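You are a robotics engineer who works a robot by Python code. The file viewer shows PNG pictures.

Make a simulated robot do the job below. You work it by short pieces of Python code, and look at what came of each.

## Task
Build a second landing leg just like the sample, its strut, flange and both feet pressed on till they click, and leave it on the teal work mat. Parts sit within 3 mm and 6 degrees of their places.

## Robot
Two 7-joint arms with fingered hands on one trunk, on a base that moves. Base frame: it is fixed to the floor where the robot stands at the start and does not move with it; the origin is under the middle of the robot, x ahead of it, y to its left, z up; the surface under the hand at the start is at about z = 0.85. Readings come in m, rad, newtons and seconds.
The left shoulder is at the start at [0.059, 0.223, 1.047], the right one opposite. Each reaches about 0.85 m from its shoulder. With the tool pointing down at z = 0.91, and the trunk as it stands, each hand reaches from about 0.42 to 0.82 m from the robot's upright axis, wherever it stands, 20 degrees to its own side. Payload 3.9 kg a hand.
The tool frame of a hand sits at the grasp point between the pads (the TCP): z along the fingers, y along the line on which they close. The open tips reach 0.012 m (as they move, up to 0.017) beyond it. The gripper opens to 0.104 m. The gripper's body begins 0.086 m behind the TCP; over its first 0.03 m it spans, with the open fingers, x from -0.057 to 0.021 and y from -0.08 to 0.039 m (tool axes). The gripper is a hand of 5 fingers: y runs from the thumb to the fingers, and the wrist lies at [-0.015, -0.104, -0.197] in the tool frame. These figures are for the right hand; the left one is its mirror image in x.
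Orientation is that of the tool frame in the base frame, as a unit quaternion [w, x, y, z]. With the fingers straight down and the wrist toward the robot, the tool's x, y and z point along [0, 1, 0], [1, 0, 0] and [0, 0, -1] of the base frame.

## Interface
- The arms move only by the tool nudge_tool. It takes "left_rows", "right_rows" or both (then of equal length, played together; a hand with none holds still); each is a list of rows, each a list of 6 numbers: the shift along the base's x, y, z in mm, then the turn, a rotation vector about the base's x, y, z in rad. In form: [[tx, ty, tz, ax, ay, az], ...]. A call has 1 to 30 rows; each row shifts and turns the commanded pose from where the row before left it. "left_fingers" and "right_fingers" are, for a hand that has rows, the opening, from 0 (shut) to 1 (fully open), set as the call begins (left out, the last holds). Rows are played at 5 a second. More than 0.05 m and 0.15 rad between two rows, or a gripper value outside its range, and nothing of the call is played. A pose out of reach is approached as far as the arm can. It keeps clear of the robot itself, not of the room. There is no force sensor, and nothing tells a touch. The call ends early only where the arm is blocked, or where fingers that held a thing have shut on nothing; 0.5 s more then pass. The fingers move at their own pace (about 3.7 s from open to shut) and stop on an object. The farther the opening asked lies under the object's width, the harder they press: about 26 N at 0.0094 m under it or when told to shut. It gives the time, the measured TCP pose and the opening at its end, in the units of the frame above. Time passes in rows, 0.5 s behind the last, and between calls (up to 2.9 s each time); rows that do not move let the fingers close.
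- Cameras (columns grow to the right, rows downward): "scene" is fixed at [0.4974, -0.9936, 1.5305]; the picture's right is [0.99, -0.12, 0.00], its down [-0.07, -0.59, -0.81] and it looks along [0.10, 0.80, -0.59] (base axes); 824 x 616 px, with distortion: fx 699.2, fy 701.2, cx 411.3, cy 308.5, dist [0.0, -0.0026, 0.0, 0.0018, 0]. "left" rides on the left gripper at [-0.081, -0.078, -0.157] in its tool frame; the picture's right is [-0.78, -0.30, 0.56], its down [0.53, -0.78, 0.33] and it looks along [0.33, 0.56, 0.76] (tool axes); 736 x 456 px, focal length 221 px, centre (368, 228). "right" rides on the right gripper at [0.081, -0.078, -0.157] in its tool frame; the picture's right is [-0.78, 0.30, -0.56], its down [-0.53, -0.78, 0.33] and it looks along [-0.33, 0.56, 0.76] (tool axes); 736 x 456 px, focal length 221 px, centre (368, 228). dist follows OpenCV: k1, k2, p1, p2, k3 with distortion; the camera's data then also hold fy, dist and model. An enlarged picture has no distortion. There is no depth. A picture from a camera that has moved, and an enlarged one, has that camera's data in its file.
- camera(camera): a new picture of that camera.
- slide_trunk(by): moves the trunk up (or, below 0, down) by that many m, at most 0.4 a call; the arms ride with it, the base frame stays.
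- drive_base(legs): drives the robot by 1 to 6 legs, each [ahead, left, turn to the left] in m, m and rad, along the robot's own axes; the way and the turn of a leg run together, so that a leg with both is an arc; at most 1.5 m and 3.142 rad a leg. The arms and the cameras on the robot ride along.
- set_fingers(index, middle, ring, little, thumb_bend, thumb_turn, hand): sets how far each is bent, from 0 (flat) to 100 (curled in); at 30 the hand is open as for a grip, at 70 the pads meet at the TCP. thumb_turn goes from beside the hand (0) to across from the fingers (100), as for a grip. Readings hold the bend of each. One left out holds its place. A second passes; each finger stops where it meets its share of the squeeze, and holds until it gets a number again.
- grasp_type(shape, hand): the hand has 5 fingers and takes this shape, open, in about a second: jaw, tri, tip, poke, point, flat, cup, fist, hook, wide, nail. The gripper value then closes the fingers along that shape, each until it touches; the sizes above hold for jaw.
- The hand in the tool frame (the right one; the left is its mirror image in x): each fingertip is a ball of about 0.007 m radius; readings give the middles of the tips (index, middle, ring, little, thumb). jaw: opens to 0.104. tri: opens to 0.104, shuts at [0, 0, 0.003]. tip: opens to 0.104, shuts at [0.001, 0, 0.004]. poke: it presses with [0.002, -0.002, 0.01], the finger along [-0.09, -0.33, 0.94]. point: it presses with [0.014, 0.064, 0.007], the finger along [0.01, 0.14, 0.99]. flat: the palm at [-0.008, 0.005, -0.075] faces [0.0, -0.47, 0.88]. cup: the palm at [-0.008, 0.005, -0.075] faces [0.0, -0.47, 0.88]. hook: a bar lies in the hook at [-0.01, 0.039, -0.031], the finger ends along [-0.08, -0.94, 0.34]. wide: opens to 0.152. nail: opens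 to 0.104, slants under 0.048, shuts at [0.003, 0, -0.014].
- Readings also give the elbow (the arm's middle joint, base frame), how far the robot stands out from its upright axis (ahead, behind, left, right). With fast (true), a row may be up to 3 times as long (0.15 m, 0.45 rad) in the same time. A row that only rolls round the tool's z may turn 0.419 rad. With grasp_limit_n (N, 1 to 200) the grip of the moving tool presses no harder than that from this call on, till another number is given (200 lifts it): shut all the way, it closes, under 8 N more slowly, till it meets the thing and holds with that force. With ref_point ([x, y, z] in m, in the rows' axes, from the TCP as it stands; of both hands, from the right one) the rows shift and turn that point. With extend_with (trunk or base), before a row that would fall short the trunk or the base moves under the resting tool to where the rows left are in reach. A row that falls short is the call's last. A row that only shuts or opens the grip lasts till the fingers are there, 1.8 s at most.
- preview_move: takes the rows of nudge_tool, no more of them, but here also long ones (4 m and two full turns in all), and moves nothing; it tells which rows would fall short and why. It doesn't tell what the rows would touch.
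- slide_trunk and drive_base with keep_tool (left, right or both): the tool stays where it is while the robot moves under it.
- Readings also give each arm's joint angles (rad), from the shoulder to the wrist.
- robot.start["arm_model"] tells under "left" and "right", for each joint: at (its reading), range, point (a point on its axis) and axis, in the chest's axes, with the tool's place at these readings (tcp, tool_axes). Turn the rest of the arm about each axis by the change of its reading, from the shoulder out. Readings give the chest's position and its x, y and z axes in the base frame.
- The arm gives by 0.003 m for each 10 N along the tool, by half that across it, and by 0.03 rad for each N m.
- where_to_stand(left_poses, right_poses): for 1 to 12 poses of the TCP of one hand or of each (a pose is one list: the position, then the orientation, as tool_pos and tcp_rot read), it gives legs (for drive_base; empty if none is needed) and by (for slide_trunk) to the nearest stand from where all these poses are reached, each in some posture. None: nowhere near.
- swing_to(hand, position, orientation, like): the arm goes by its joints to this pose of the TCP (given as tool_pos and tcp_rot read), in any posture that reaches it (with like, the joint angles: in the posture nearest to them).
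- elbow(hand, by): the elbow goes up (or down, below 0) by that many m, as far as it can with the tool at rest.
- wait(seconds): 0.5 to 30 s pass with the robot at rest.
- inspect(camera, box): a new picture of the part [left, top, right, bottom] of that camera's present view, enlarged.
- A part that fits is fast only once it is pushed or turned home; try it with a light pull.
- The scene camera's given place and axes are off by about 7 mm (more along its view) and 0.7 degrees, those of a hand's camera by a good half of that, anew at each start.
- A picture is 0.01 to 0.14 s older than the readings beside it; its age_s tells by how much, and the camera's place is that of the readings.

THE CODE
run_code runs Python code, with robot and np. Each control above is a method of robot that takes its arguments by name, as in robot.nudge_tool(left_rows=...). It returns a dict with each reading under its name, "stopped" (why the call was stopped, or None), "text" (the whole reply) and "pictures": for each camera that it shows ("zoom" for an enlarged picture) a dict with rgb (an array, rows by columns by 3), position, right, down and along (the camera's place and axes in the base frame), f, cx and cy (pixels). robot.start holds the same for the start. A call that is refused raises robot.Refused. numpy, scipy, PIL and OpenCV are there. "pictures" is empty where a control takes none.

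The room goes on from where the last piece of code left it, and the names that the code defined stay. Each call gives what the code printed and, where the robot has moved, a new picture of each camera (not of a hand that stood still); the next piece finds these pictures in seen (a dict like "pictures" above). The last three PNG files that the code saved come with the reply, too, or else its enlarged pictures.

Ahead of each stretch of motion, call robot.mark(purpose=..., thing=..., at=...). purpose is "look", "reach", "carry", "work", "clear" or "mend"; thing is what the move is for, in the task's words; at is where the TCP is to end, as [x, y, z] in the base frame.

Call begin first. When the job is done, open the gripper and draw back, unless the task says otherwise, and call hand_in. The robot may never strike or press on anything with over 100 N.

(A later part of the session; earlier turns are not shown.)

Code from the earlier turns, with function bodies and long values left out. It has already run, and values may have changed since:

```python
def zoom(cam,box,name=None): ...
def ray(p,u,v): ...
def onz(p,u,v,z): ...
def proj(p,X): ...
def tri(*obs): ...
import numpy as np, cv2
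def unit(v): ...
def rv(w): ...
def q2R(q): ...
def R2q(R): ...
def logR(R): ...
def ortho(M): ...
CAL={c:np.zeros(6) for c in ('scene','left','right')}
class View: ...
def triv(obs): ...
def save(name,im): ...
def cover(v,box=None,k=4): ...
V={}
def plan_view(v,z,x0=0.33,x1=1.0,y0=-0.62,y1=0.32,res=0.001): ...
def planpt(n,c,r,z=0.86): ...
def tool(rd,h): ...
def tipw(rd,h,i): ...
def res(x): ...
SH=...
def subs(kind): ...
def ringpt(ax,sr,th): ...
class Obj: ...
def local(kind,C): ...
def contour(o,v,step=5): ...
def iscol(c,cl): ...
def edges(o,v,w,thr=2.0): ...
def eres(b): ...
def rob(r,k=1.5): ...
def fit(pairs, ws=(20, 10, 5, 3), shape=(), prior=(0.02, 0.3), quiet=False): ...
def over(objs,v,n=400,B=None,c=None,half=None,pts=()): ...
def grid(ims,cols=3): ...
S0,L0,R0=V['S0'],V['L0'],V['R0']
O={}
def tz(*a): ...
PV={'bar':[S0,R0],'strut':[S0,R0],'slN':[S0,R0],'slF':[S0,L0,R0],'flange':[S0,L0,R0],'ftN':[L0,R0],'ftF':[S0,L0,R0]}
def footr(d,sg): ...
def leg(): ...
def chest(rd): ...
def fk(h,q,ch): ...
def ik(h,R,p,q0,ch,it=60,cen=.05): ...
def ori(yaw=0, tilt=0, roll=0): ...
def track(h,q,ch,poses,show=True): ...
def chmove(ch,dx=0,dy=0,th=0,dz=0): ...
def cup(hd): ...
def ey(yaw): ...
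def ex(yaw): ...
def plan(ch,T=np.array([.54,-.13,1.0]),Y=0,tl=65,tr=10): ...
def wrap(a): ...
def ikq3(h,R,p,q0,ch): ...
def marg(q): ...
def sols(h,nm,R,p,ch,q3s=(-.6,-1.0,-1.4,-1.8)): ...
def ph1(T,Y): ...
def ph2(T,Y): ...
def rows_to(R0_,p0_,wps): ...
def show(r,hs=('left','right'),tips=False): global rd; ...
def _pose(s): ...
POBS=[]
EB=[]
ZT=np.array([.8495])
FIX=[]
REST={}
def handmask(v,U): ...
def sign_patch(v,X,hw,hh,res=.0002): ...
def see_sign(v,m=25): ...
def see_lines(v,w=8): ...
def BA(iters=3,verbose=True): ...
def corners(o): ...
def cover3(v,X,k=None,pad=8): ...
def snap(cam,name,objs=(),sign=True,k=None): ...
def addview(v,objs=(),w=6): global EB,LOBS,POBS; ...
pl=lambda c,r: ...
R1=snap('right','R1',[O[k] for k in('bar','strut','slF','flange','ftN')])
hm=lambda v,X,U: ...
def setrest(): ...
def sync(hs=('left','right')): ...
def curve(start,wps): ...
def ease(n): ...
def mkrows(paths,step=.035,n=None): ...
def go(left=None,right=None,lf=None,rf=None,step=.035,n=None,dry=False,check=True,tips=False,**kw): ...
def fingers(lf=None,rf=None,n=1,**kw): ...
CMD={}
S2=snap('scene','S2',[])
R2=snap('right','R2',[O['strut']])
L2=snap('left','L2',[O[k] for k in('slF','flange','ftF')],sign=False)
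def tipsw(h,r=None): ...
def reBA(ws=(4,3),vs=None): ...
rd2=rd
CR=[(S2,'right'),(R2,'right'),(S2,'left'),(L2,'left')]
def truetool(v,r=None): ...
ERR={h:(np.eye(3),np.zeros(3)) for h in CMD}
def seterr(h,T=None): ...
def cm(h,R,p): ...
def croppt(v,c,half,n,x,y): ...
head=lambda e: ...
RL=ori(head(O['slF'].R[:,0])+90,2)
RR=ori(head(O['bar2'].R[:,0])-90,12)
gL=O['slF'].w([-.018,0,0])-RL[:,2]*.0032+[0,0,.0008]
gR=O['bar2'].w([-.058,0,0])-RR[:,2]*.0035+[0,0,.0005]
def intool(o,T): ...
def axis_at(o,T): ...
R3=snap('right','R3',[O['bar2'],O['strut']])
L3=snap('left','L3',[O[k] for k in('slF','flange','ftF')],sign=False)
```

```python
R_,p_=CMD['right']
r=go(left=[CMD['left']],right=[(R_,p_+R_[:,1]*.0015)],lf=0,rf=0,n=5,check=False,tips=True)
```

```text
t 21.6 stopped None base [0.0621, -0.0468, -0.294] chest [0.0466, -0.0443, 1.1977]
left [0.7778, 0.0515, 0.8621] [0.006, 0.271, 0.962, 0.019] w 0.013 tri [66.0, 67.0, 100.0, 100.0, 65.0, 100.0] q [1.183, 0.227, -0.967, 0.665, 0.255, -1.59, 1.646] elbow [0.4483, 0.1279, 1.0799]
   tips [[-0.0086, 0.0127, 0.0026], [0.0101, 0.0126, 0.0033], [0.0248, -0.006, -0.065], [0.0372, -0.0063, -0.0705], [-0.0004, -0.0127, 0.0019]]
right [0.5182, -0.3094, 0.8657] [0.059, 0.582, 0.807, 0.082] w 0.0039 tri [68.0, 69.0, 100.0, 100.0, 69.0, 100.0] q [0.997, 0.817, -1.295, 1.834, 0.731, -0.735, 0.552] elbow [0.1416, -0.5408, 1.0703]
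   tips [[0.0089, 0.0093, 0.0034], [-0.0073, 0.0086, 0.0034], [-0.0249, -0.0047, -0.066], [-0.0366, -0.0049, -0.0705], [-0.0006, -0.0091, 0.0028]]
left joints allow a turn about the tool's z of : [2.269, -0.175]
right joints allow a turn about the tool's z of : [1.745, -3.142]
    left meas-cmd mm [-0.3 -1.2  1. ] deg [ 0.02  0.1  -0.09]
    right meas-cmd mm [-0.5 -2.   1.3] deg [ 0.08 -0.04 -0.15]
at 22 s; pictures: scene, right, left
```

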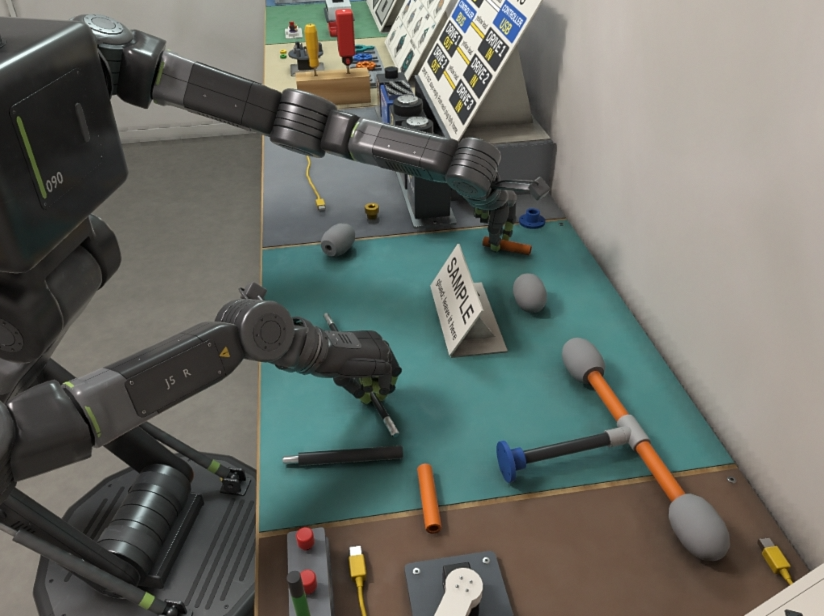

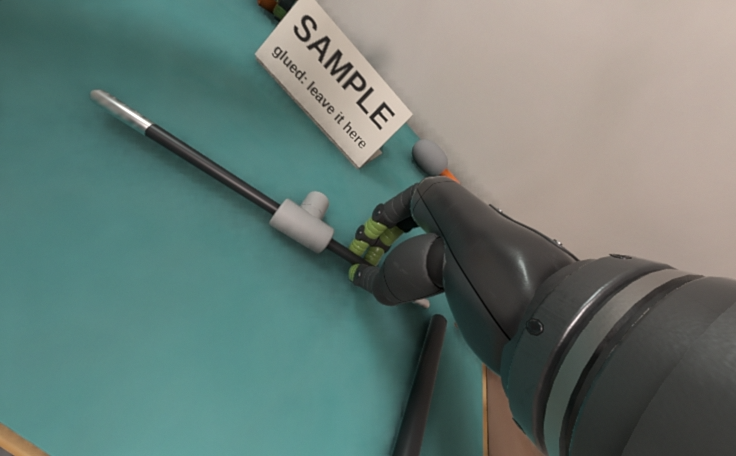

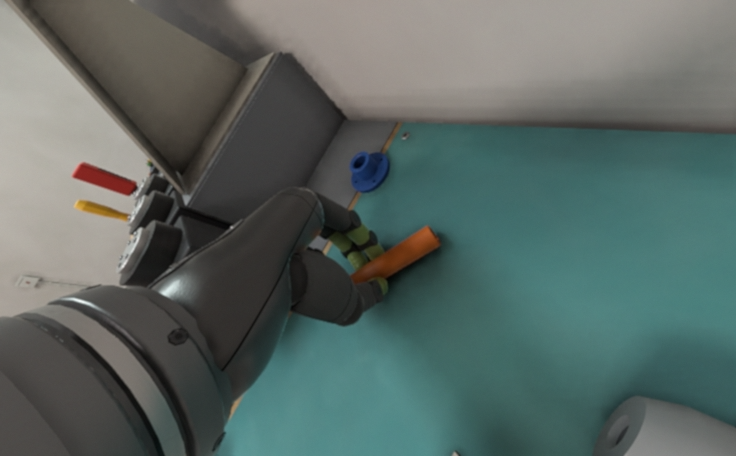

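```python
T=np.array([.52,-.20,.935]);Y=-15
RRw=ori(Y,0);RLw=ori(Y,30)
pR=T-.058*ey(Y)-RRw[:,2]*.003;pL=T+.222*ey(Y)-RLw[:,2]*.003
robot.mark(purpose='carry',thing='orange sleeve to the left end of the crossbar',at=pL.tolist())
Rl,pl0=CMD['left'];Rr,pr0=CMD['right']
r=go(left=[(Rl,pl0+[0,0,.03]),(ori(35,8),[.73,.06,.94]),(ori(0,22),[.63,.045,.945]),(RLw,pL)],right=[(Rr,pr0+[0,0,.025]),(RRw,pR)],step=.03,tips=True)
```

```text
t 25.5 stopped None base [0.0621, -0.0468, -0.294] chest [0.0439, -0.0421, 1.1979]
left [0.5749, 0.0139, 0.9395] [0.205, 0.767, 0.588, 0.155] w 0.0129 tri [66.0, 66.0, 100.0, 100.0, 65.0, 100.0] q [0.756, 1.016, -1.162, 2.292, -0.091, -1.25, 1.405] elbow [0.3503, 0.3783, 1.0617]
   tips [[-0.0086, 0.0127, 0.0026], [0.0114, 0.013, 0.0032], [0.0248, -0.0037, -0.0661], [0.0369, -0.0052, -0.0708], [0.0022, -0.0127, 0.0018]]
right [0.5052, -0.2556, 0.9387] [0.0, 0.793, 0.609, -0.001] w 0.0039 tri [68.0, 69.0, 100.0, 100.0, 69.0, 100.0] q [1.152, 0.522, -1.241, 1.941, 0.628, -1.581, 1.211] elbow [0.2288, -0.4864, 1.0768]
   tips [[0.0089, 0.0093, 0.0034], [-0.0073, 0.0086, 0.0034], [-0.0249, -0.0035, -0.0664], [-0.0379, -0.0049, -0.071], [-0.0006, -0.0091, 0.0028]]
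left joints allow a turn about the tool's z of : [1.047, -1.571]
right joints allow a turn about the tool's z of : [1.92, -3.84]
    left meas-cmd mm [-1.1 -0.9  1.9] deg [-0.13  0.26 -0.1 ]
    right meas-cmd mm [0.2 0.4 0.7] deg [-0.07  0.09  0.05]
at 26 s; pictures: scene, right, left
```

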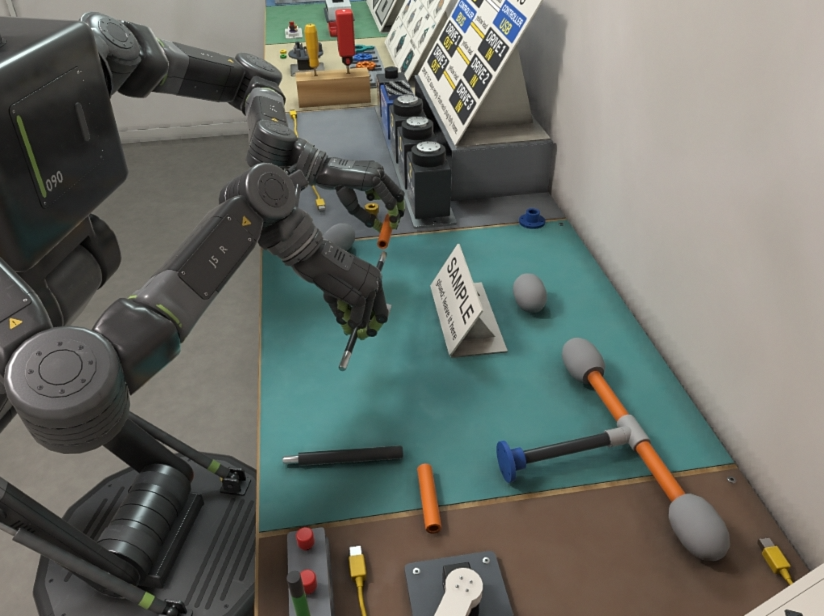

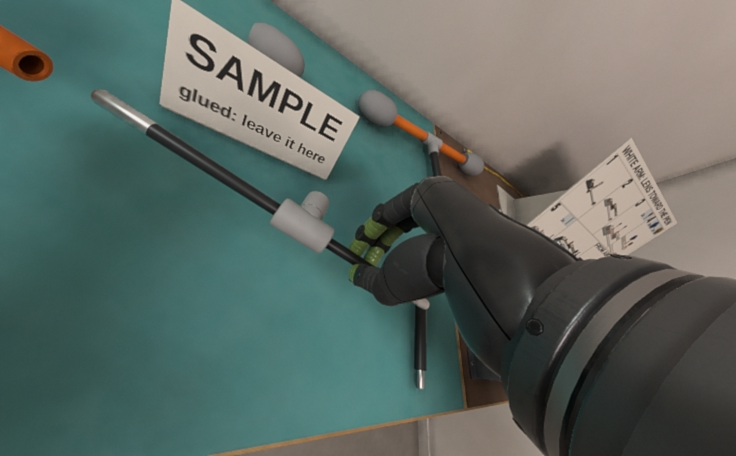

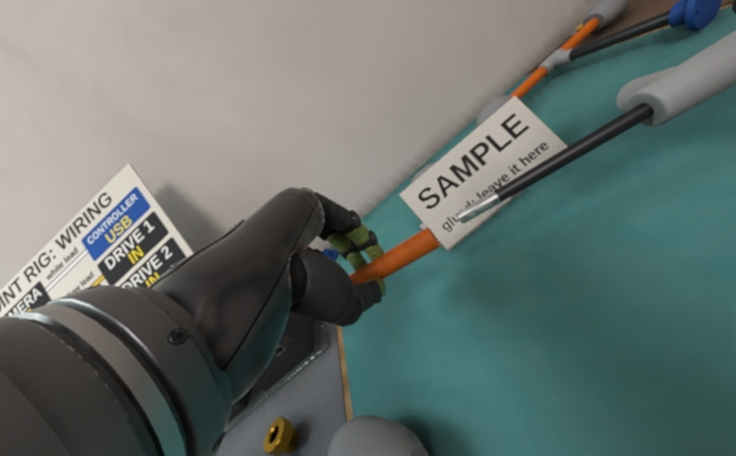

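```python
def fromtool(kind,G,T):
    R,p=T;o=Obj(kind,p+R@G[1],R@G[0][:,0],R@G[0][:,1]);return o
G={'right':intool(O['bar2'],(RR,gR)),'left':intool(O['slF'],(RL,gL))}
def ownmask(h):
    return lambda v,X,U: (handmask(v,U) if v.cam==h else np.ones(len(U),bool))
def measure(tag,objs,statics=None,cams=('scene','left','right'),ws=(25,12,6,3)):
    statics=statics or {}
    vs=[snap(c,c[0].upper()+tag,list(objs.values())+[O[k] for k in statics.get(c,[])]) for c in cams]
    for v in vs:
        for k in statics.get(v.cam,[]): PV[k].append(v)
        if v.cam!='scene': addview(v,[O[k] for k in statics.get(v.cam,[])],8)
    BA(verbose=False)
    for k,o in objs.items(): O[k+tag]=o;PV[k+tag]=list(vs);fit([(o,vs)],ws=ws,quiet=True)
    for w in(5,3):
        for v in vs:
            if v.cam=='scene':
                EB[:]=[b for b in EB if b['v'] is not v]+[b for o in objs.values() for b in [edges(o,v,w)] if b]
            else: addview(v,[O[k] for k in PV if v in PV[k]],w)
        BA(verbose=False)
    for v in vs:
        if v.cam!='scene': print(v.cam,'d',(v.d*1000).round(1),'sign',sum(p[1] is v for p in POBS))
    B=[b for b in EB if b['v'] in vs]
    for o in objs.values(): print(o,[(b['v'].cam,len(b['E']),round(float(np.median(np.abs(eres(b)))),2)) for b in B if b['o'] is o])
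    return vs,B
def rel(a,pa,b,pb,sg=-1,axa=0):
    d=a.R.T@(b.w(pb)-a.w(pa));e=a.R.T@(sg*b.R[:,0])
    print('offset in first frame mm',(d*1000).round(2),'axis',e.round(4),'angle',round(np.degrees(np.arccos(min(1,e[axa]))),2))
bar=fromtool('bar',G['right'],tool(rd,'right'));bar.mask=ownmask('right');sl=fromtool('sleeve',G['left'],tool(rd,'left'))
vs,B=measure('4',dict(bar=bar,sl=sl),dict(right=['sample'],left=['sample']))
rel(bar,[SH['Lb'],0,0],sl,[SH['Lsl'],0,0])
print(axis_at(bar,truetool(vs[2])),axis_at(sl,truetool(vs[1])));print({c:(CAL[c]*1000).round(1) for c in CAL},ZT)
save('o.png',grid([over([bar,sl],v,450,c=bar.w([.16,0,0]),half=.07) for v in vs]))
```

```text
left d [-0.5 -0.  -0.6 -0.1  0.2  0.7] sign 4
right d [ 0.4 -0.5  0.2 -0.5 -0.   1.2] sign 6
bar p=[ 0.5223 -0.2001  0.9352] ex=[ 0.2872  0.9578 -0.0127] (head 73.31 el -0.73) ey=[ 0.9227 -0.2802 -0.2646] [('scene', 198, 0.66), ('left', 442, 0.85), ('right', 490, 0.57)]
sleeve p=[ 0.5724 -0.0016  0.9362] ex=[-0.2522 -0.9677 -0.0036] (head -104.61 el -0.20) ey=[ 0.8618 -0.2263  0.4541] [('scene', 78, 0.2), ('left', 192, 0.35), ('right', 32, 0.22)]
offset in first frame mm [20.95 -7.9  -0.77] axis [ 0.9992 -0.0393 -0.0061] angle 2.28
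('axis crosses x=0 at', array([ 0. , -0.1,  2.9]), 's', np.float64(-58.2), 'dir', array([0.9995, 0.0292, 0.0116])) ('axis crosses x=0 at', array([ 0. , -0.1,  4.4]), 's', np.float64(-15.8), 'dir', array([-0.9999,  0.0046,  0.0099]))
{'scene': array([ -3.2,   5.7,  -7.8, -13.3,  -2. ,  15.9]), 'left': array([-1.3, -1.9,  1.5, -3.7, -2. , -3.7]), 'right': array([ 2.3,  5.6, -0.1,  3.6,  5.8,  4.6])} [0.8498]
at 26 s; pictures: o.png
```

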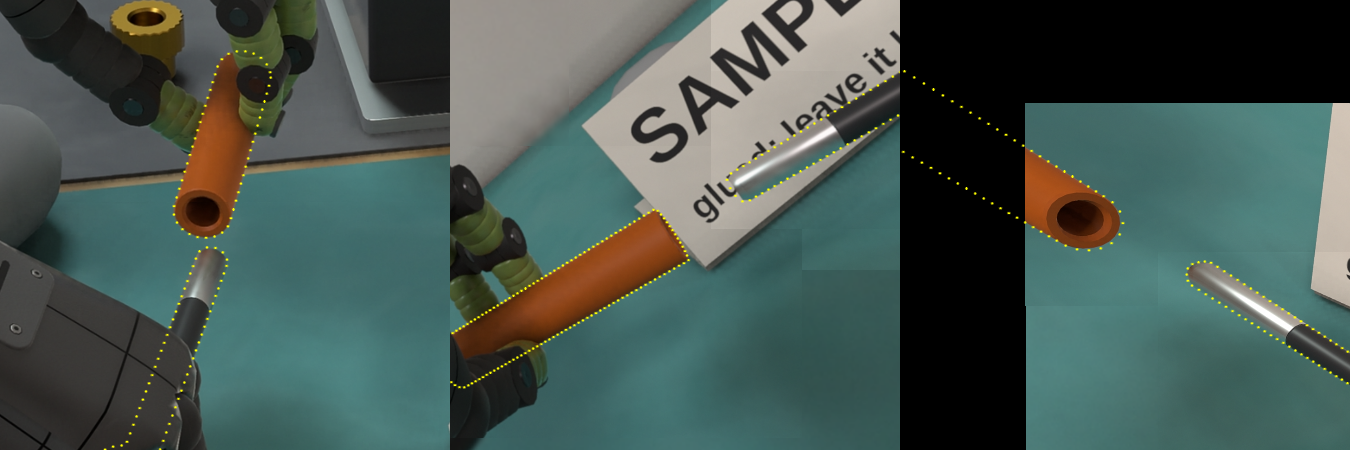

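```python
def minrot(a,b):
    c=np.cross(a,b);n=np.linalg.norm(c);return np.eye(3) if n<1e-9 else rv(c/n*np.arctan2(n,a@b))
def aligned(h,A,a,Bp,b):
    D=minrot(unit(a),unit(b));R,p=CMD[h];return D@R,Bp+D@(p-A)
def keep(vs,**kw):
    for h,o in kw.items(): G[h]=intool(o,truetool([v for v in vs if v.cam==h][0]))
keep(vs,left=sl,right=bar)
e=bar.R[:,0]
tg=aligned('left',sl.w([SH['Lsl'],0,0]),sl.R[:,0],bar.w([SH['Lb']+.003,0,0]),-e)
robot.mark(purpose='carry',thing='orange sleeve onto the left end of the crossbar',at=(tg[1]-e*.118).tolist())
r=go(left=[tg],n=4)
bar=fromtool('bar',G['right'],tool(rd,'right'));bar.mask=ownmask('right');sl=fromtool('sleeve',G['left'],tool(rd,'left'))
vs,B=measure('5',dict(bar=bar,sl=sl),ws=(10,5,3))
rel(bar,[SH['Lb'],0,0],sl,[SH['Lsl'],0,0])
print(axis_at(bar,truetool(vs[2])),axis_at(sl,truetool(vs[1])))
save('o.png',grid([over([bar,sl],v,450,c=bar.w([.14,0,0]),half=.04) for v in vs]))
```

```text
t 27.4 stopped None base [0.0621, -0.0468, -0.294] chest [0.044, -0.0423, 1.1978]
left [0.5797, -0.0058, 0.935] [0.211, 0.775, 0.578, 0.147] w 0.0135 tri [67.0, 68.0, 100.0, 100.0, 65.0, 100.0] q [0.789, 0.969, -1.194, 2.251, -0.089, -1.229, 1.403] elbow [0.3623, 0.3669, 1.0541]
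left joints allow a turn about the tool's z of : [1.222, -1.571]
    left meas-cmd mm [-0.4 -0.7  1. ] deg [0.08 0.22 0.27]
left d [ 0.2 -0.4 -0.5  0.8  0.7  0.2] sign 4
right d [-0.  -0.4 -0.   0.4 -0.1  0.6] sign 6
bar p=[ 0.5238 -0.1994  0.9333] ex=[ 0.3146  0.9483 -0.0411] (head 71.65 el -2.35) ey=[ 0.9151 -0.3145 -0.2523] [('scene', 155, 0.96), ('left', 498, 0.92), ('right', 482, 0.79)]
sleeve p=[ 0.5783 -0.0195  0.9318] ex=[-0.1921 -0.9813  0.012 ] (head -101.08 el 0.69) ey=[ 0.6576 -0.1196  0.7438] [('scene', 77, 0.22), ('left', 188, 0.39), ('right', 110, 0.15)]
offset in first frame mm [ 4.63 -0.79 -4.97] axis [ 0.9915 -0.1298  0.0042] angle 7.46
('axis crosses x=0 at', array([ 0. , -0.6,  2.9]), 's', np.float64(-59.1), 'dir', array([0.9975, 0.0591, 0.0399])) ('axis crosses x=0 at', array([ 0. , -0.6,  3.9]), 's', np.float64(-12.8), 'dir', array([-0.9949,  0.0856,  0.0537]))
at 27 s; pictures: scene, left, o.png
```

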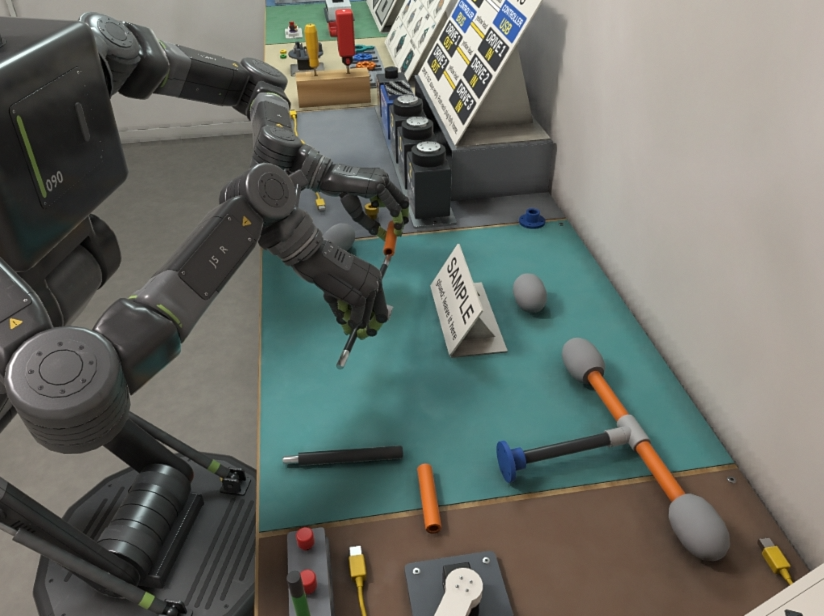

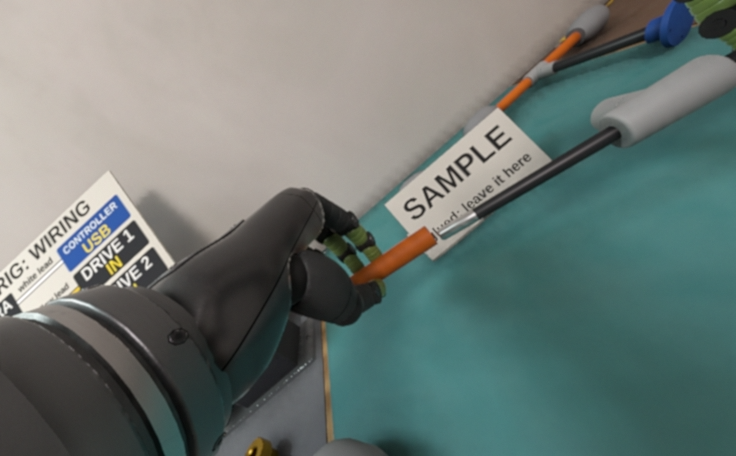

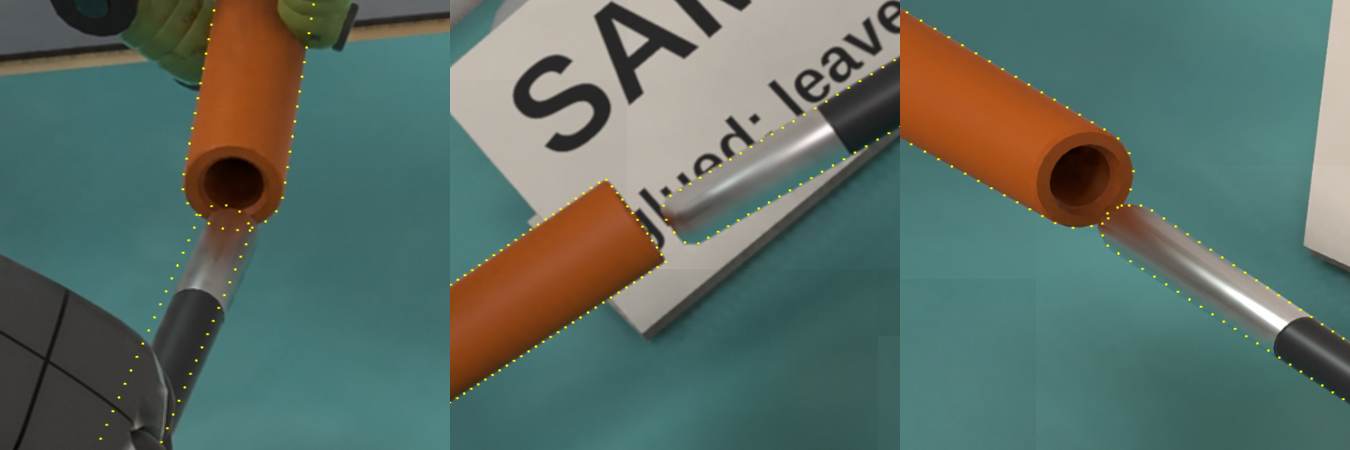

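```python
show(rd,tips=True)
fit([(bar,vs)],ws=(25,12,6,3))
print(axis_at(bar,truetool(vs[2])));rel(bar,[SH['Lb'],0,0],sl,[SH['Lsl'],0,0])
a=(V['R4'].base['rgb'].astype(int)+V['R5'].base['rgb'])//2;b=(V['L4'].base['rgb'].astype(int)+V['L5'].base['rgb'])//2
save('o1.png',np.hstack([a,b]))
cover(vs[1],(310,200,410,320),6);cover(vs[2],(330,200,430,320),6);cover(vs[0],(330,160,420,270),6)
save('o.png',grid([over([],v,450,c=tool(rd,h)[1],half=.045,pts=tipsw(h)) for v,h in[(vs[0],'left'),(vs[1],'left'),(vs[2],'right')]]))
```

```text
t 27.4 stopped None base [0.0621, -0.0468, -0.294] chest [0.044, -0.0423, 1.1978]
left [0.5797, -0.0058, 0.935] [0.211, 0.775, 0.578, 0.147] w 0.0135 tri [67.0, 68.0, 100.0, 100.0, 65.0, 100.0] q [0.789, 0.969, -1.194, 2.251, -0.089, -1.229, 1.403] elbow [0.3623, 0.3669, 1.0541]
   tips [[-0.0064, 0.0131, 0.0034], [0.014, 0.0108, 0.002], [0.0248, -0.0037, -0.0661], [0.0369, -0.0052, -0.0708], [0.0022, -0.0142, 0.0031]]
right [0.5054, -0.2558, 0.9384] [0.0, 0.793, 0.609, -0.001] w 0.0024 tri [69.0, 69.0, 100.0, 100.0, 69.0, 100.0] q [1.152, 0.522, -1.241, 1.941, 0.628, -1.581, 1.211] elbow [0.2291, -0.4871, 1.0769]
   tips [[0.0089, 0.0091, 0.0041], [-0.0049, 0.0086, 0.0033], [-0.0249, -0.0035, -0.0664], [-0.0379, -0.0049, -0.071], [0.0014, -0.0103, 0.0027]]
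left joints allow a turn about the tool's z of : [1.222, -1.571]
bar p=[ 0.5239 -0.1994  0.9332] ex=[ 0.3149  0.9482 -0.0413] (head 71.63 el -2.37) ey=[ 0.9152 -0.3149 -0.2514] [('scene', 157, 0.85), ('left', 499, 0.78), ('right', 482, 0.59)]
('axis crosses x=0 at', array([ 0. , -0.5,  2.9]), 's', np.float64(-59.1), 'dir', array([0.9974, 0.0593, 0.0402]))
offset in first frame mm [ 4.6  -0.91 -5.01] axis [ 0.9915 -0.1301  0.004 ] angle 7.48
at 27 s; pictures: o1.png, o.png
```

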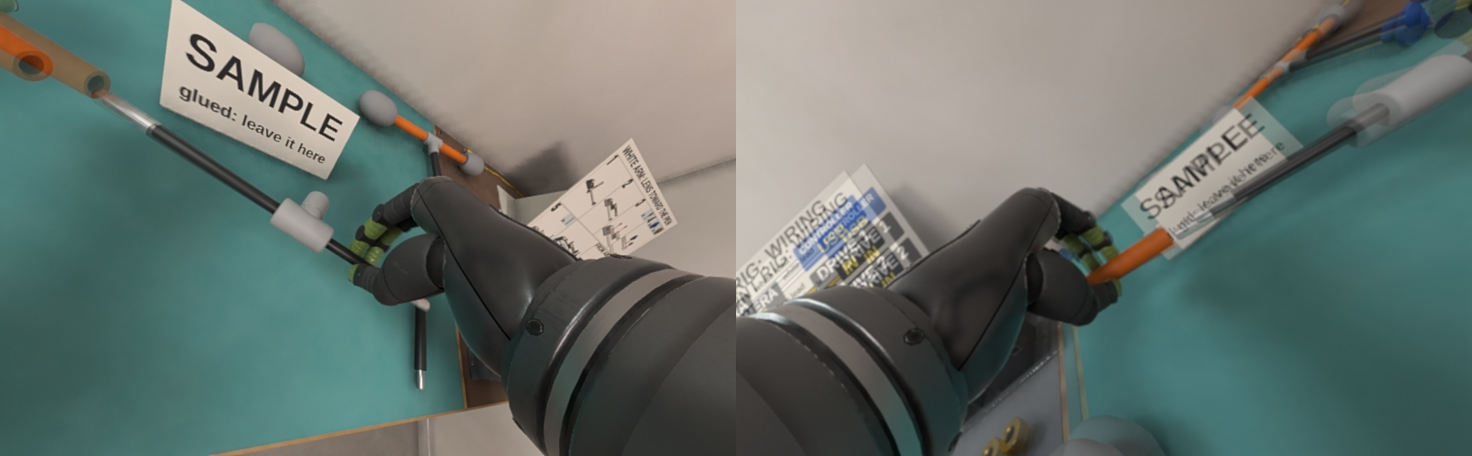

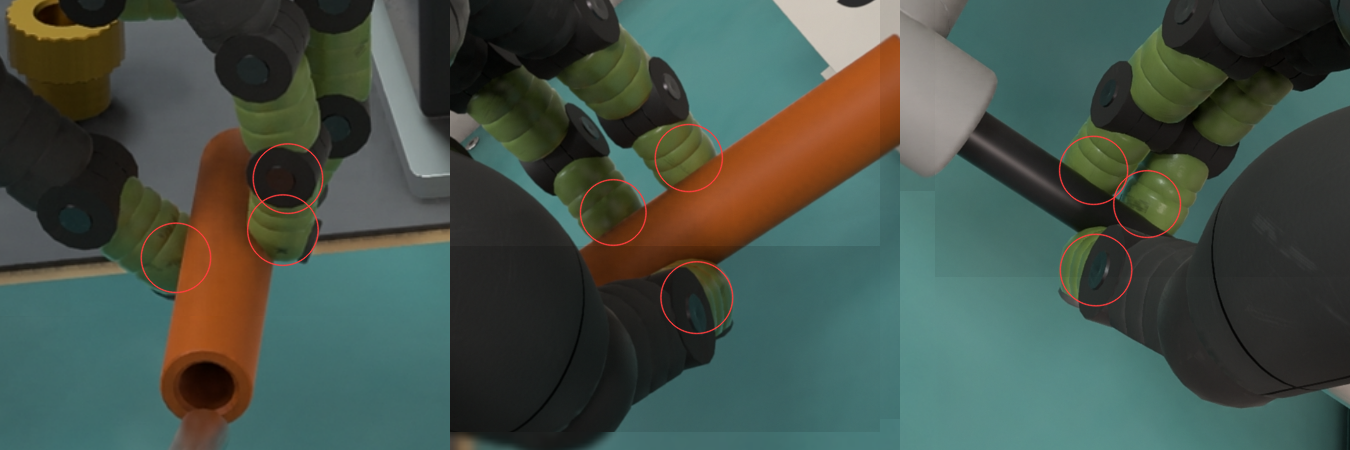

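```python
keep(vs,left=sl,right=bar)
r=fingers(lf=0,n=1,grasp_limit_n=10);print(rd['right_fingertips'],rd['right_gripper_width'])
def m_sl(tag,ws=(20,10,5,3)):
    global bar,sl,vs,B
    bar=fromtool('bar',G['right'],tool(rd,'right'));bar.mask=lambda v,X,U:(handmask(v,U) if v.cam=='right' else (np.abs(X[:,0])>.09) if v.cam=='scene' else np.ones(len(U),bool));sl=fromtool('sleeve',G['left'],tool(rd,'left'))
    vs,B=measure(tag,dict(bar=bar,sl=sl),ws=ws)
    rel(bar,[SH['Lb'],0,0],sl,[SH['Lsl'],0,0])
    print(axis_at(bar,truetool(vs[2])),axis_at(sl,truetool(vs[1])));keep(vs,left=sl,right=bar)
    save('o.png',grid([over([bar,sl],v,450,c=bar.w([.14,0,0]),half=.04) for v in vs]))
m_sl('6')
```

```text
t 28.1 stopped None base [0.0621, -0.0468, -0.294] chest [0.044, -0.0423, 1.1978]
left [0.5796, -0.0059, 0.9349] [0.211, 0.775, 0.578, 0.147] w 0.0134 tri [70.0, 65.0, 100.0, 100.0, 65.0, 100.0] q [0.789, 0.967, -1.194, 2.251, -0.089, -1.229, 1.403] elbow [0.3623, 0.3669, 1.0541]
   tips [[-0.0081, 0.0095, 0.0032], [0.0084, 0.0139, 0.0031], [0.0248, -0.0037, -0.0661], [0.0369, -0.0052, -0.0708], [0.0061, -0.0141, 0.0022]]
left joints allow a turn about the tool's z of : [1.222, -1.571]
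[[0.0103, 0.0095, 0.0044], [-0.0074, 0.0097, 0.0044], [-0.0249, -0.0035, -0.0664], [-0.0379, -0.0049, -0.071], [-0.0002, -0.0102, 0.0028]] 0.0026
left d [ 0.3 -0.4 -0.4  0.1  0.9  0.1] sign 5
right d [-0.1 -0.2 -0.1  0.5  0.3  0.5] sign 6
bar p=[ 0.522  -0.1986  0.9342] ex=[ 0.2826  0.9589 -0.0259] (head 73.58 el -1.48) ey=[ 0.927  -0.2799 -0.2497] [('scene', 121, 0.7), ('left', 488, 0.97), ('right', 477, 1.0)]
sleeve p=[ 0.5729 -0.0162  0.9307] ex=[-0.4912 -0.8707 -0.0248] (head -119.43 el -1.42) ey=[ 0.6256 -0.3724  0.6855] [('scene', 61, 0.37), ('left', 20, 1.17)]
offset in first frame mm [  6.96 -11.92   3.92] axis [ 0.9731  0.2055 -0.1046] angle 13.33
('axis crosses x=0 at', array([ 0. , -0.4,  2.8]), 's', np.float64(-59.3), 'dir', array([0.9994, 0.0254, 0.0245])) ('axis crosses x=0 at', array([ 0. , -2.7,  3.2]), 's', np.float64(-11.4), 'dir', array([-0.9752, -0.2093, -0.0726]))
at 28 s; pictures: scene, o.png
```

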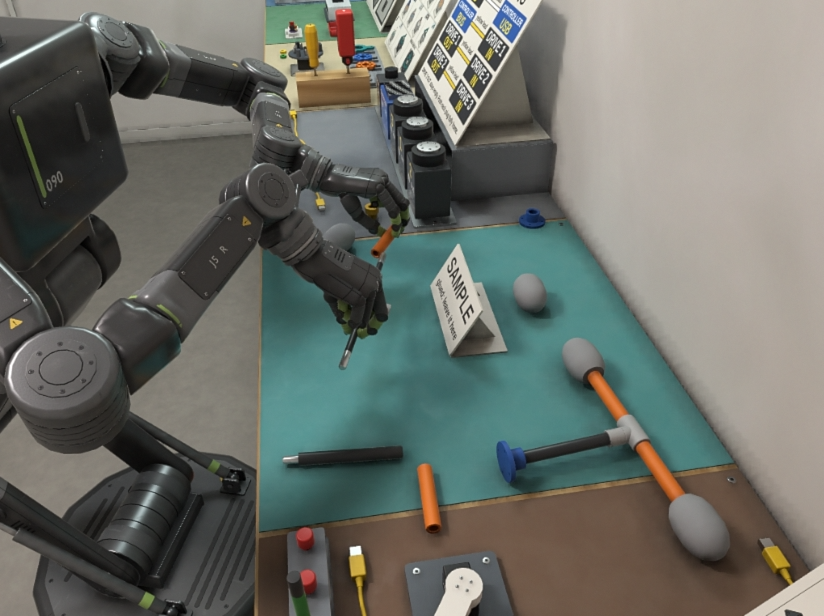

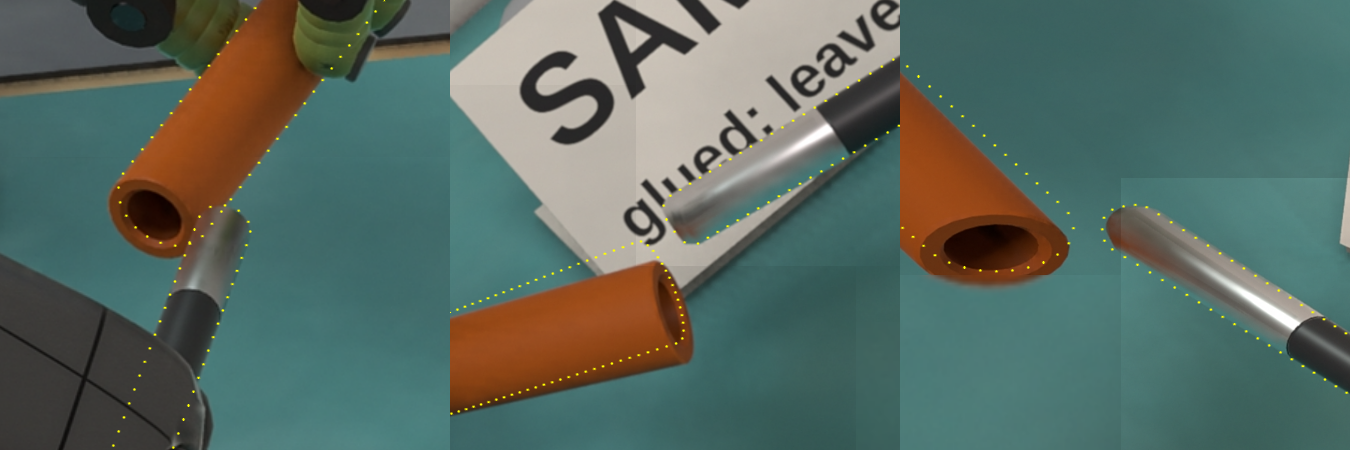

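```python
def ownfit(h,kind,ws=(40,25,12,6,3),mask=True):
    T_=tool(rd,h);o=fromtool(kind,G[h],T_)
    if kind=='bar': o.mask=hm
    v=snap(h,'tmp',[o],sign=False,k=3);del V['tmp']
    B=fit([(o,[v])],ws=ws,quiet=True);print(h,axis_at(o,T_),[(len(b['E']),round(float(np.median(np.abs(eres(b)))),2)) for b in B]);G[h]=intool(o,T_)
    return over(o,v,400)
ims=[ownfit('left','sleeve'),ownfit('right','bar',ws=(10,5,3))]
r=robot.wait(seconds=.5);show(r,tips=True)
ims+=[ownfit('left','sleeve'),ownfit('right','bar',ws=(20,10,5,3))]
save('o.png',grid(ims,4))
```

```text
left ('axis crosses x=0 at', array([ 0. , -0.1, 10.1]), 's', np.float64(-12.8), 'dir', array([-0.9347, -0.3113, -0.1713])) [(209, 0.81)]
right ('axis crosses x=0 at', array([ 0. , -0.2,  3.3]), 's', np.float64(-59.2), 'dir', array([0.9994, 0.0273, 0.0235])) [(497, 0.32)]
t 28.6 stopped None base [0.0621, -0.0468, -0.294] chest [0.044, -0.0423, 1.1978]
left [0.5796, -0.0059, 0.9349] [0.211, 0.775, 0.578, 0.147] w 0.0144 tri [68.0, 66.0, 100.0, 100.0, 64.0, 100.0] q [0.789, 0.967, -1.194, 2.251, -0.089, -1.229, 1.403] elbow [0.3623, 0.3669, 1.0541]
   tips [[-0.0084, 0.012, 0.0031], [0.0089, 0.0129, 0.0026], [0.0248, -0.0037, -0.0661], [0.0369, -0.0052, -0.0708], [0.0035, -0.0155, 0.0027]]
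right [0.5054, -0.2557, 0.9384] [0.0, 0.793, 0.609, -0.001] w 0.0027 tri [68.0, 69.0, 100.0, 100.0, 69.0, 100.0] q [1.152, 0.522, -1.241, 1.941, 0.628, -1.581, 1.211] elbow [0.2291, -0.4871, 1.0769]
   tips [[0.0103, 0.0095, 0.0044], [-0.0086, 0.0088, 0.0038], [-0.0249, -0.0035, -0.0664], [-0.0379, -0.0049, -0.071], [-0.0002, -0.0102, 0.0028]]
left ('axis crosses x=0 at', array([ 0. , -0.1, 10.1]), 's', np.float64(-12.8), 'dir', array([-0.9347, -0.3113, -0.1713])) [(13, 2.14)]
right ('axis crosses x=0 at', array([ 0. , -0.1,  3.3]), 's', np.float64(-58.4), 'dir', array([0.9994, 0.0225, 0.0262])) [(488, 0.35)]
at 29 s; pictures: scene, o.png
```

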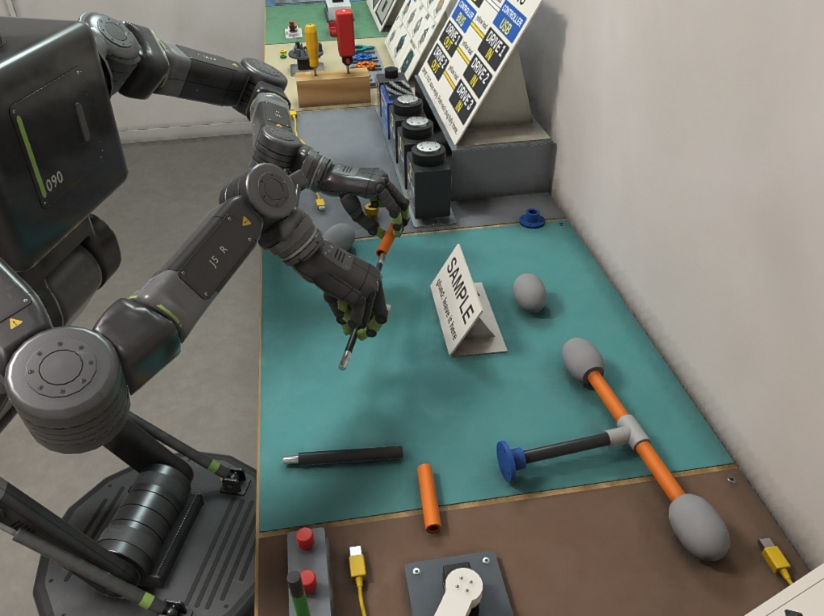

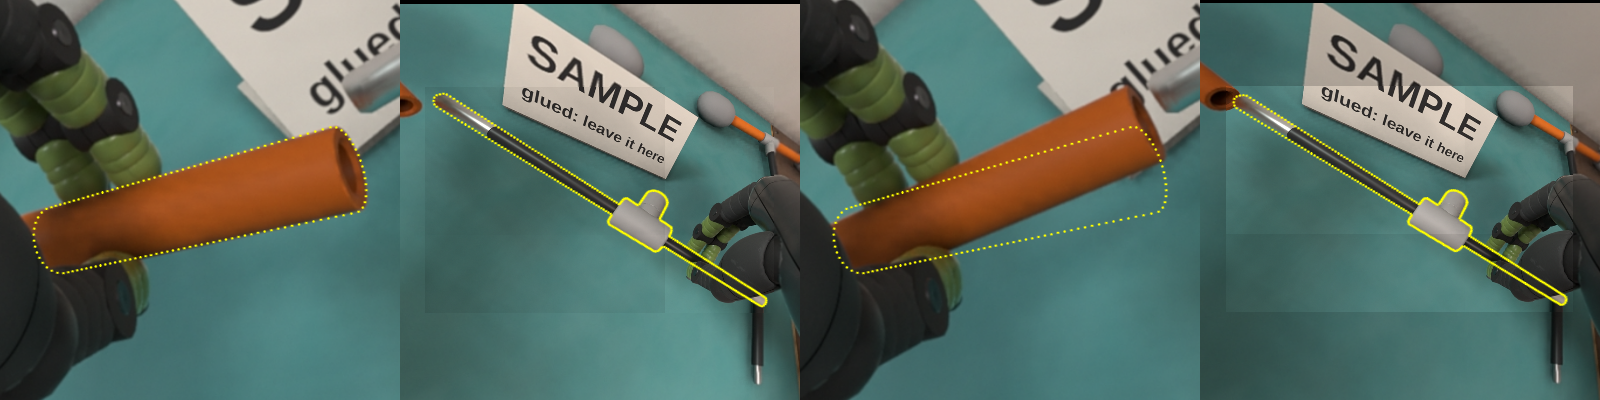

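```python
def owncrop(h,box=None,n=330):
    box=box or ((320,190,470,310) if h=='left' else (70,70,220,170))
    return cv2.resize(zoom(h,box)['rgb'],(n,n*456//736),interpolation=cv2.INTER_AREA)
a=[owncrop('left')];b=[owncrop('right')]
for i in range(3):
    r=robot.wait(seconds=.5);rd=r
    print(r['t'],[[r[h+'_fingertips'][j] for j in(0,1,4)] for h in('left','right')],r['left_gripper_width'],r['right_gripper_width'])
    a.append(owncrop('left'));b.append(owncrop('right'))
save('o.png',grid(a+b,4))
```

```text
29.1 [[[-0.0084, 0.012, 0.0031], [0.0083, 0.0132, 0.0032], [0.0025, -0.0151, 0.0037]], [[0.0103, 0.0095, 0.0044], [-0.0093, 0.0081, 0.0042], [-0.0002, -0.0102, 0.0028]]] 0.0136 0.0029
29.6 [[[-0.0084, 0.012, 0.0031], [0.0083, 0.0132, 0.0032], [0.0025, -0.0151, 0.0037]], [[0.0061, 0.011, 0.004], [-0.0135, 0.0058, 0.002], [-0.0003, -0.009, 0.0035]]] 0.0137 0.005
30.1 [[[-0.0084, 0.012, 0.0031], [0.0083, 0.0132, 0.0032], [0.0025, -0.0151, 0.0037]], [[0.0092, 0.0106, 0.0028], [-0.0148, 0.0085, 0.0033], [-0.0006, -0.0095, 0.0032]]] 0.0137 0.0042
at 30 s; pictures: scene, o.png
```

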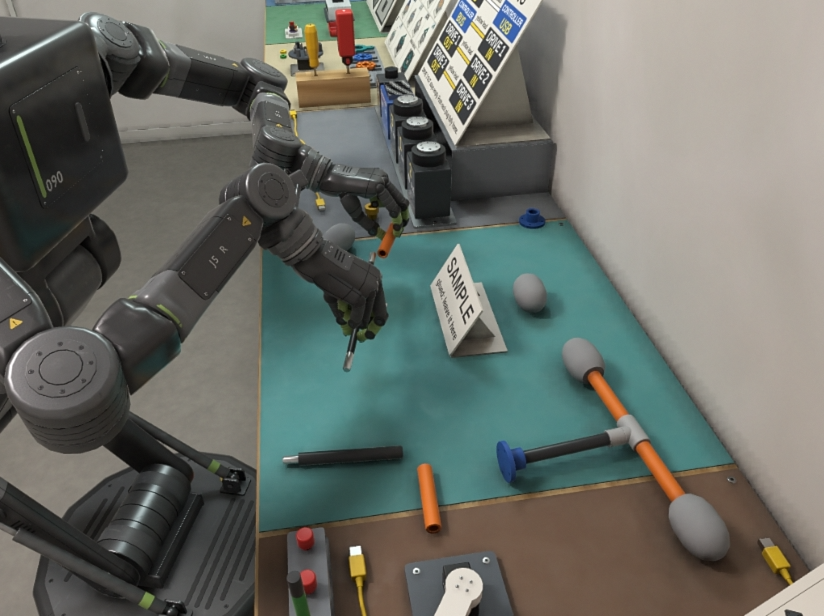

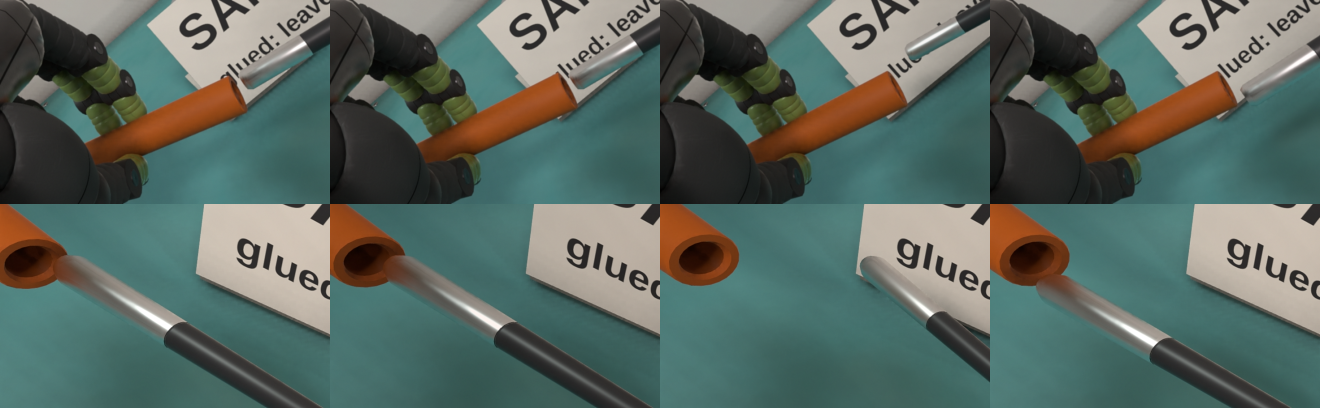

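```python
def watch(n,dt=.5,hs=('left','right'),boxes={}):
    global rd
    ims={h:[owncrop(h,boxes.get(h))] for h in hs}
    for i in range(n):
        r=robot.wait(seconds=dt);rd=r
        print(r['t'],[([r[h+'_fingertips'][j] for j in(0,1,4)],r[h+'_gripper_width']) for h in hs])
        for h in hs: ims[h].append(owncrop(h,boxes.get(h)))
    save('o.png',grid(sum(ims.values(),[]),n+1))
r=fingers(rf=0,n=1,grasp_limit_n=12)
watch(3)
```

```text
t 30.9 stopped None base [0.0621, -0.0468, -0.294] chest [0.044, -0.0423, 1.1978]
right [0.5054, -0.2557, 0.9384] [0.0, 0.793, 0.609, -0.001] w 0.0035 tri [69.0, 69.0, 100.0, 100.0, 69.0, 100.0] q [1.152, 0.522, -1.241, 1.941, 0.628, -1.581, 1.211] elbow [0.2291, -0.4871, 1.0769]
   tips [[0.0099, 0.009, 0.0026], [-0.0089, 0.0092, 0.0042], [-0.0249, -0.0035, -0.0664], [-0.0379, -0.0049, -0.071], [0.0004, -0.0096, 0.0033]]
right joints allow a turn about the tool's z of : [1.92, -3.84]
31.4 [([[-0.0084, 0.012, 0.0031], [0.0083, 0.0132, 0.0032], [0.0005, -0.0149, 0.0032]], 0.0138), ([[0.0081, 0.0089, 0.0026], [-0.0089, 0.0092, 0.0042], [0.0001, -0.0107, 0.003]], 0.0051)]
31.9 [([[-0.0084, 0.012, 0.0031], [0.0083, 0.0132, 0.0032], [0.0005, -0.0149, 0.0032]], 0.0138), ([[0.0081, 0.0089, 0.0026], [-0.0089, 0.0092, 0.0042], [0.0001, -0.0107, 0.003]], 0.0042)]
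32.4 [([[-0.0084, 0.012, 0.0031], [0.0083, 0.0132, 0.0032], [0.0005, -0.0149, 0.0032]], 0.0138), ([[0.0081, 0.0089, 0.0026], [-0.0089, 0.0092, 0.0042], [0.0001, -0.0107, 0.003]], 0.0042)]
at 32 s; pictures: scene, o.png
```

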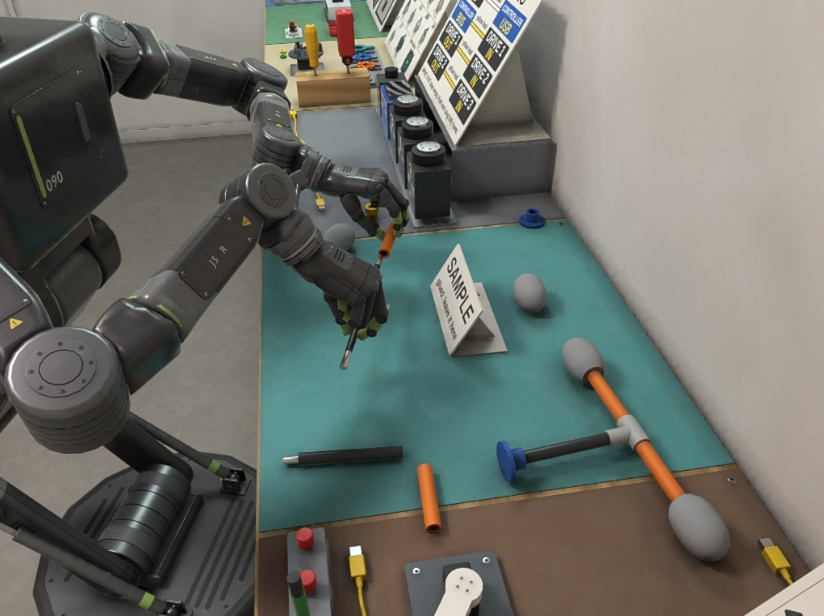

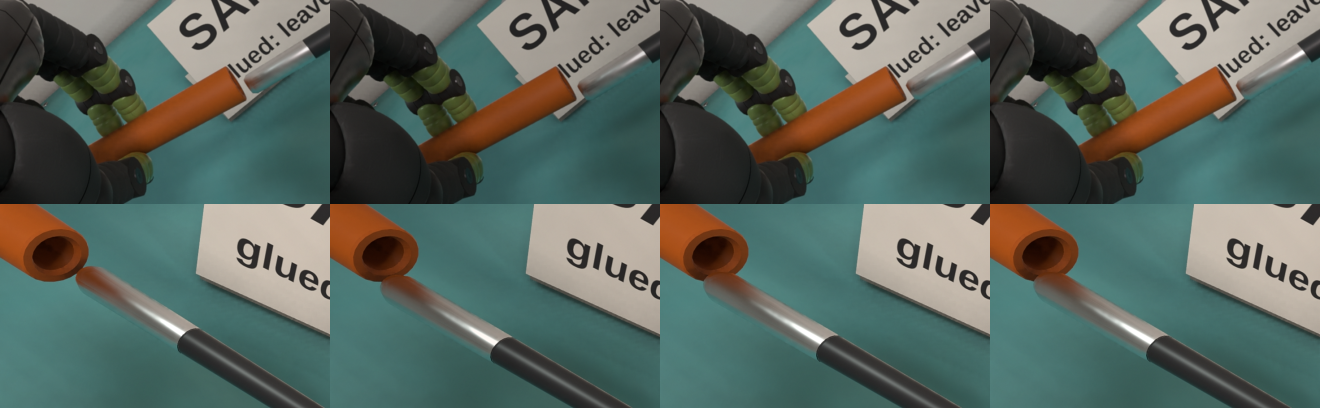

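```python
G['left']=intool(O['sl4'],truetool(V['L4'],dict(left_tcp_rot=[0.205,0.767,0.588,0.155],left_tool_pos=[0.5749,0.0139,0.9395])))
m_sl('7',ws=(35,20,10,5,3))
```

```text
left d [ 0.2 -0.2 -0.4  0.3  0.5  0.1] sign 5
right d [ 0.  -0.3 -0.1  0.3 -0.   0.2] sign 6
bar p=[ 0.5201 -0.1993  0.9329] ex=[ 0.2599  0.9646 -0.0446] (head 74.92 el -2.56) ey=[ 0.9369 -0.2631 -0.2304] [('scene', 101, 0.57), ('left', 494, 0.98), ('right', 485, 0.33)]
sleeve p=[ 0.5755 -0.0212  0.9312] ex=[-0.297  -0.9549 -0.0015] (head -107.28 el -0.09) ey=[ 0.912  -0.2841  0.2957] [('scene', 76, 0.08), ('left', 193, 0.31), ('right', 108, 0.17)]
offset in first frame mm [ 2.75  4.26 -5.74] axis [ 0.9982  0.0267 -0.0537] angle 3.44
('axis crosses x=0 at', array([ 0. , -0.7,  3. ]), 's', np.float64(-58.2), 'dir', array([0.9991, 0.0022, 0.0433])) ('axis crosses x=0 at', array([ 0. , -1.2,  3.7]), 's', np.float64(-15.4), 'dir', array([-0.9998, -0.0154,  0.0117]))
at 32 s; pictures: o.png
```

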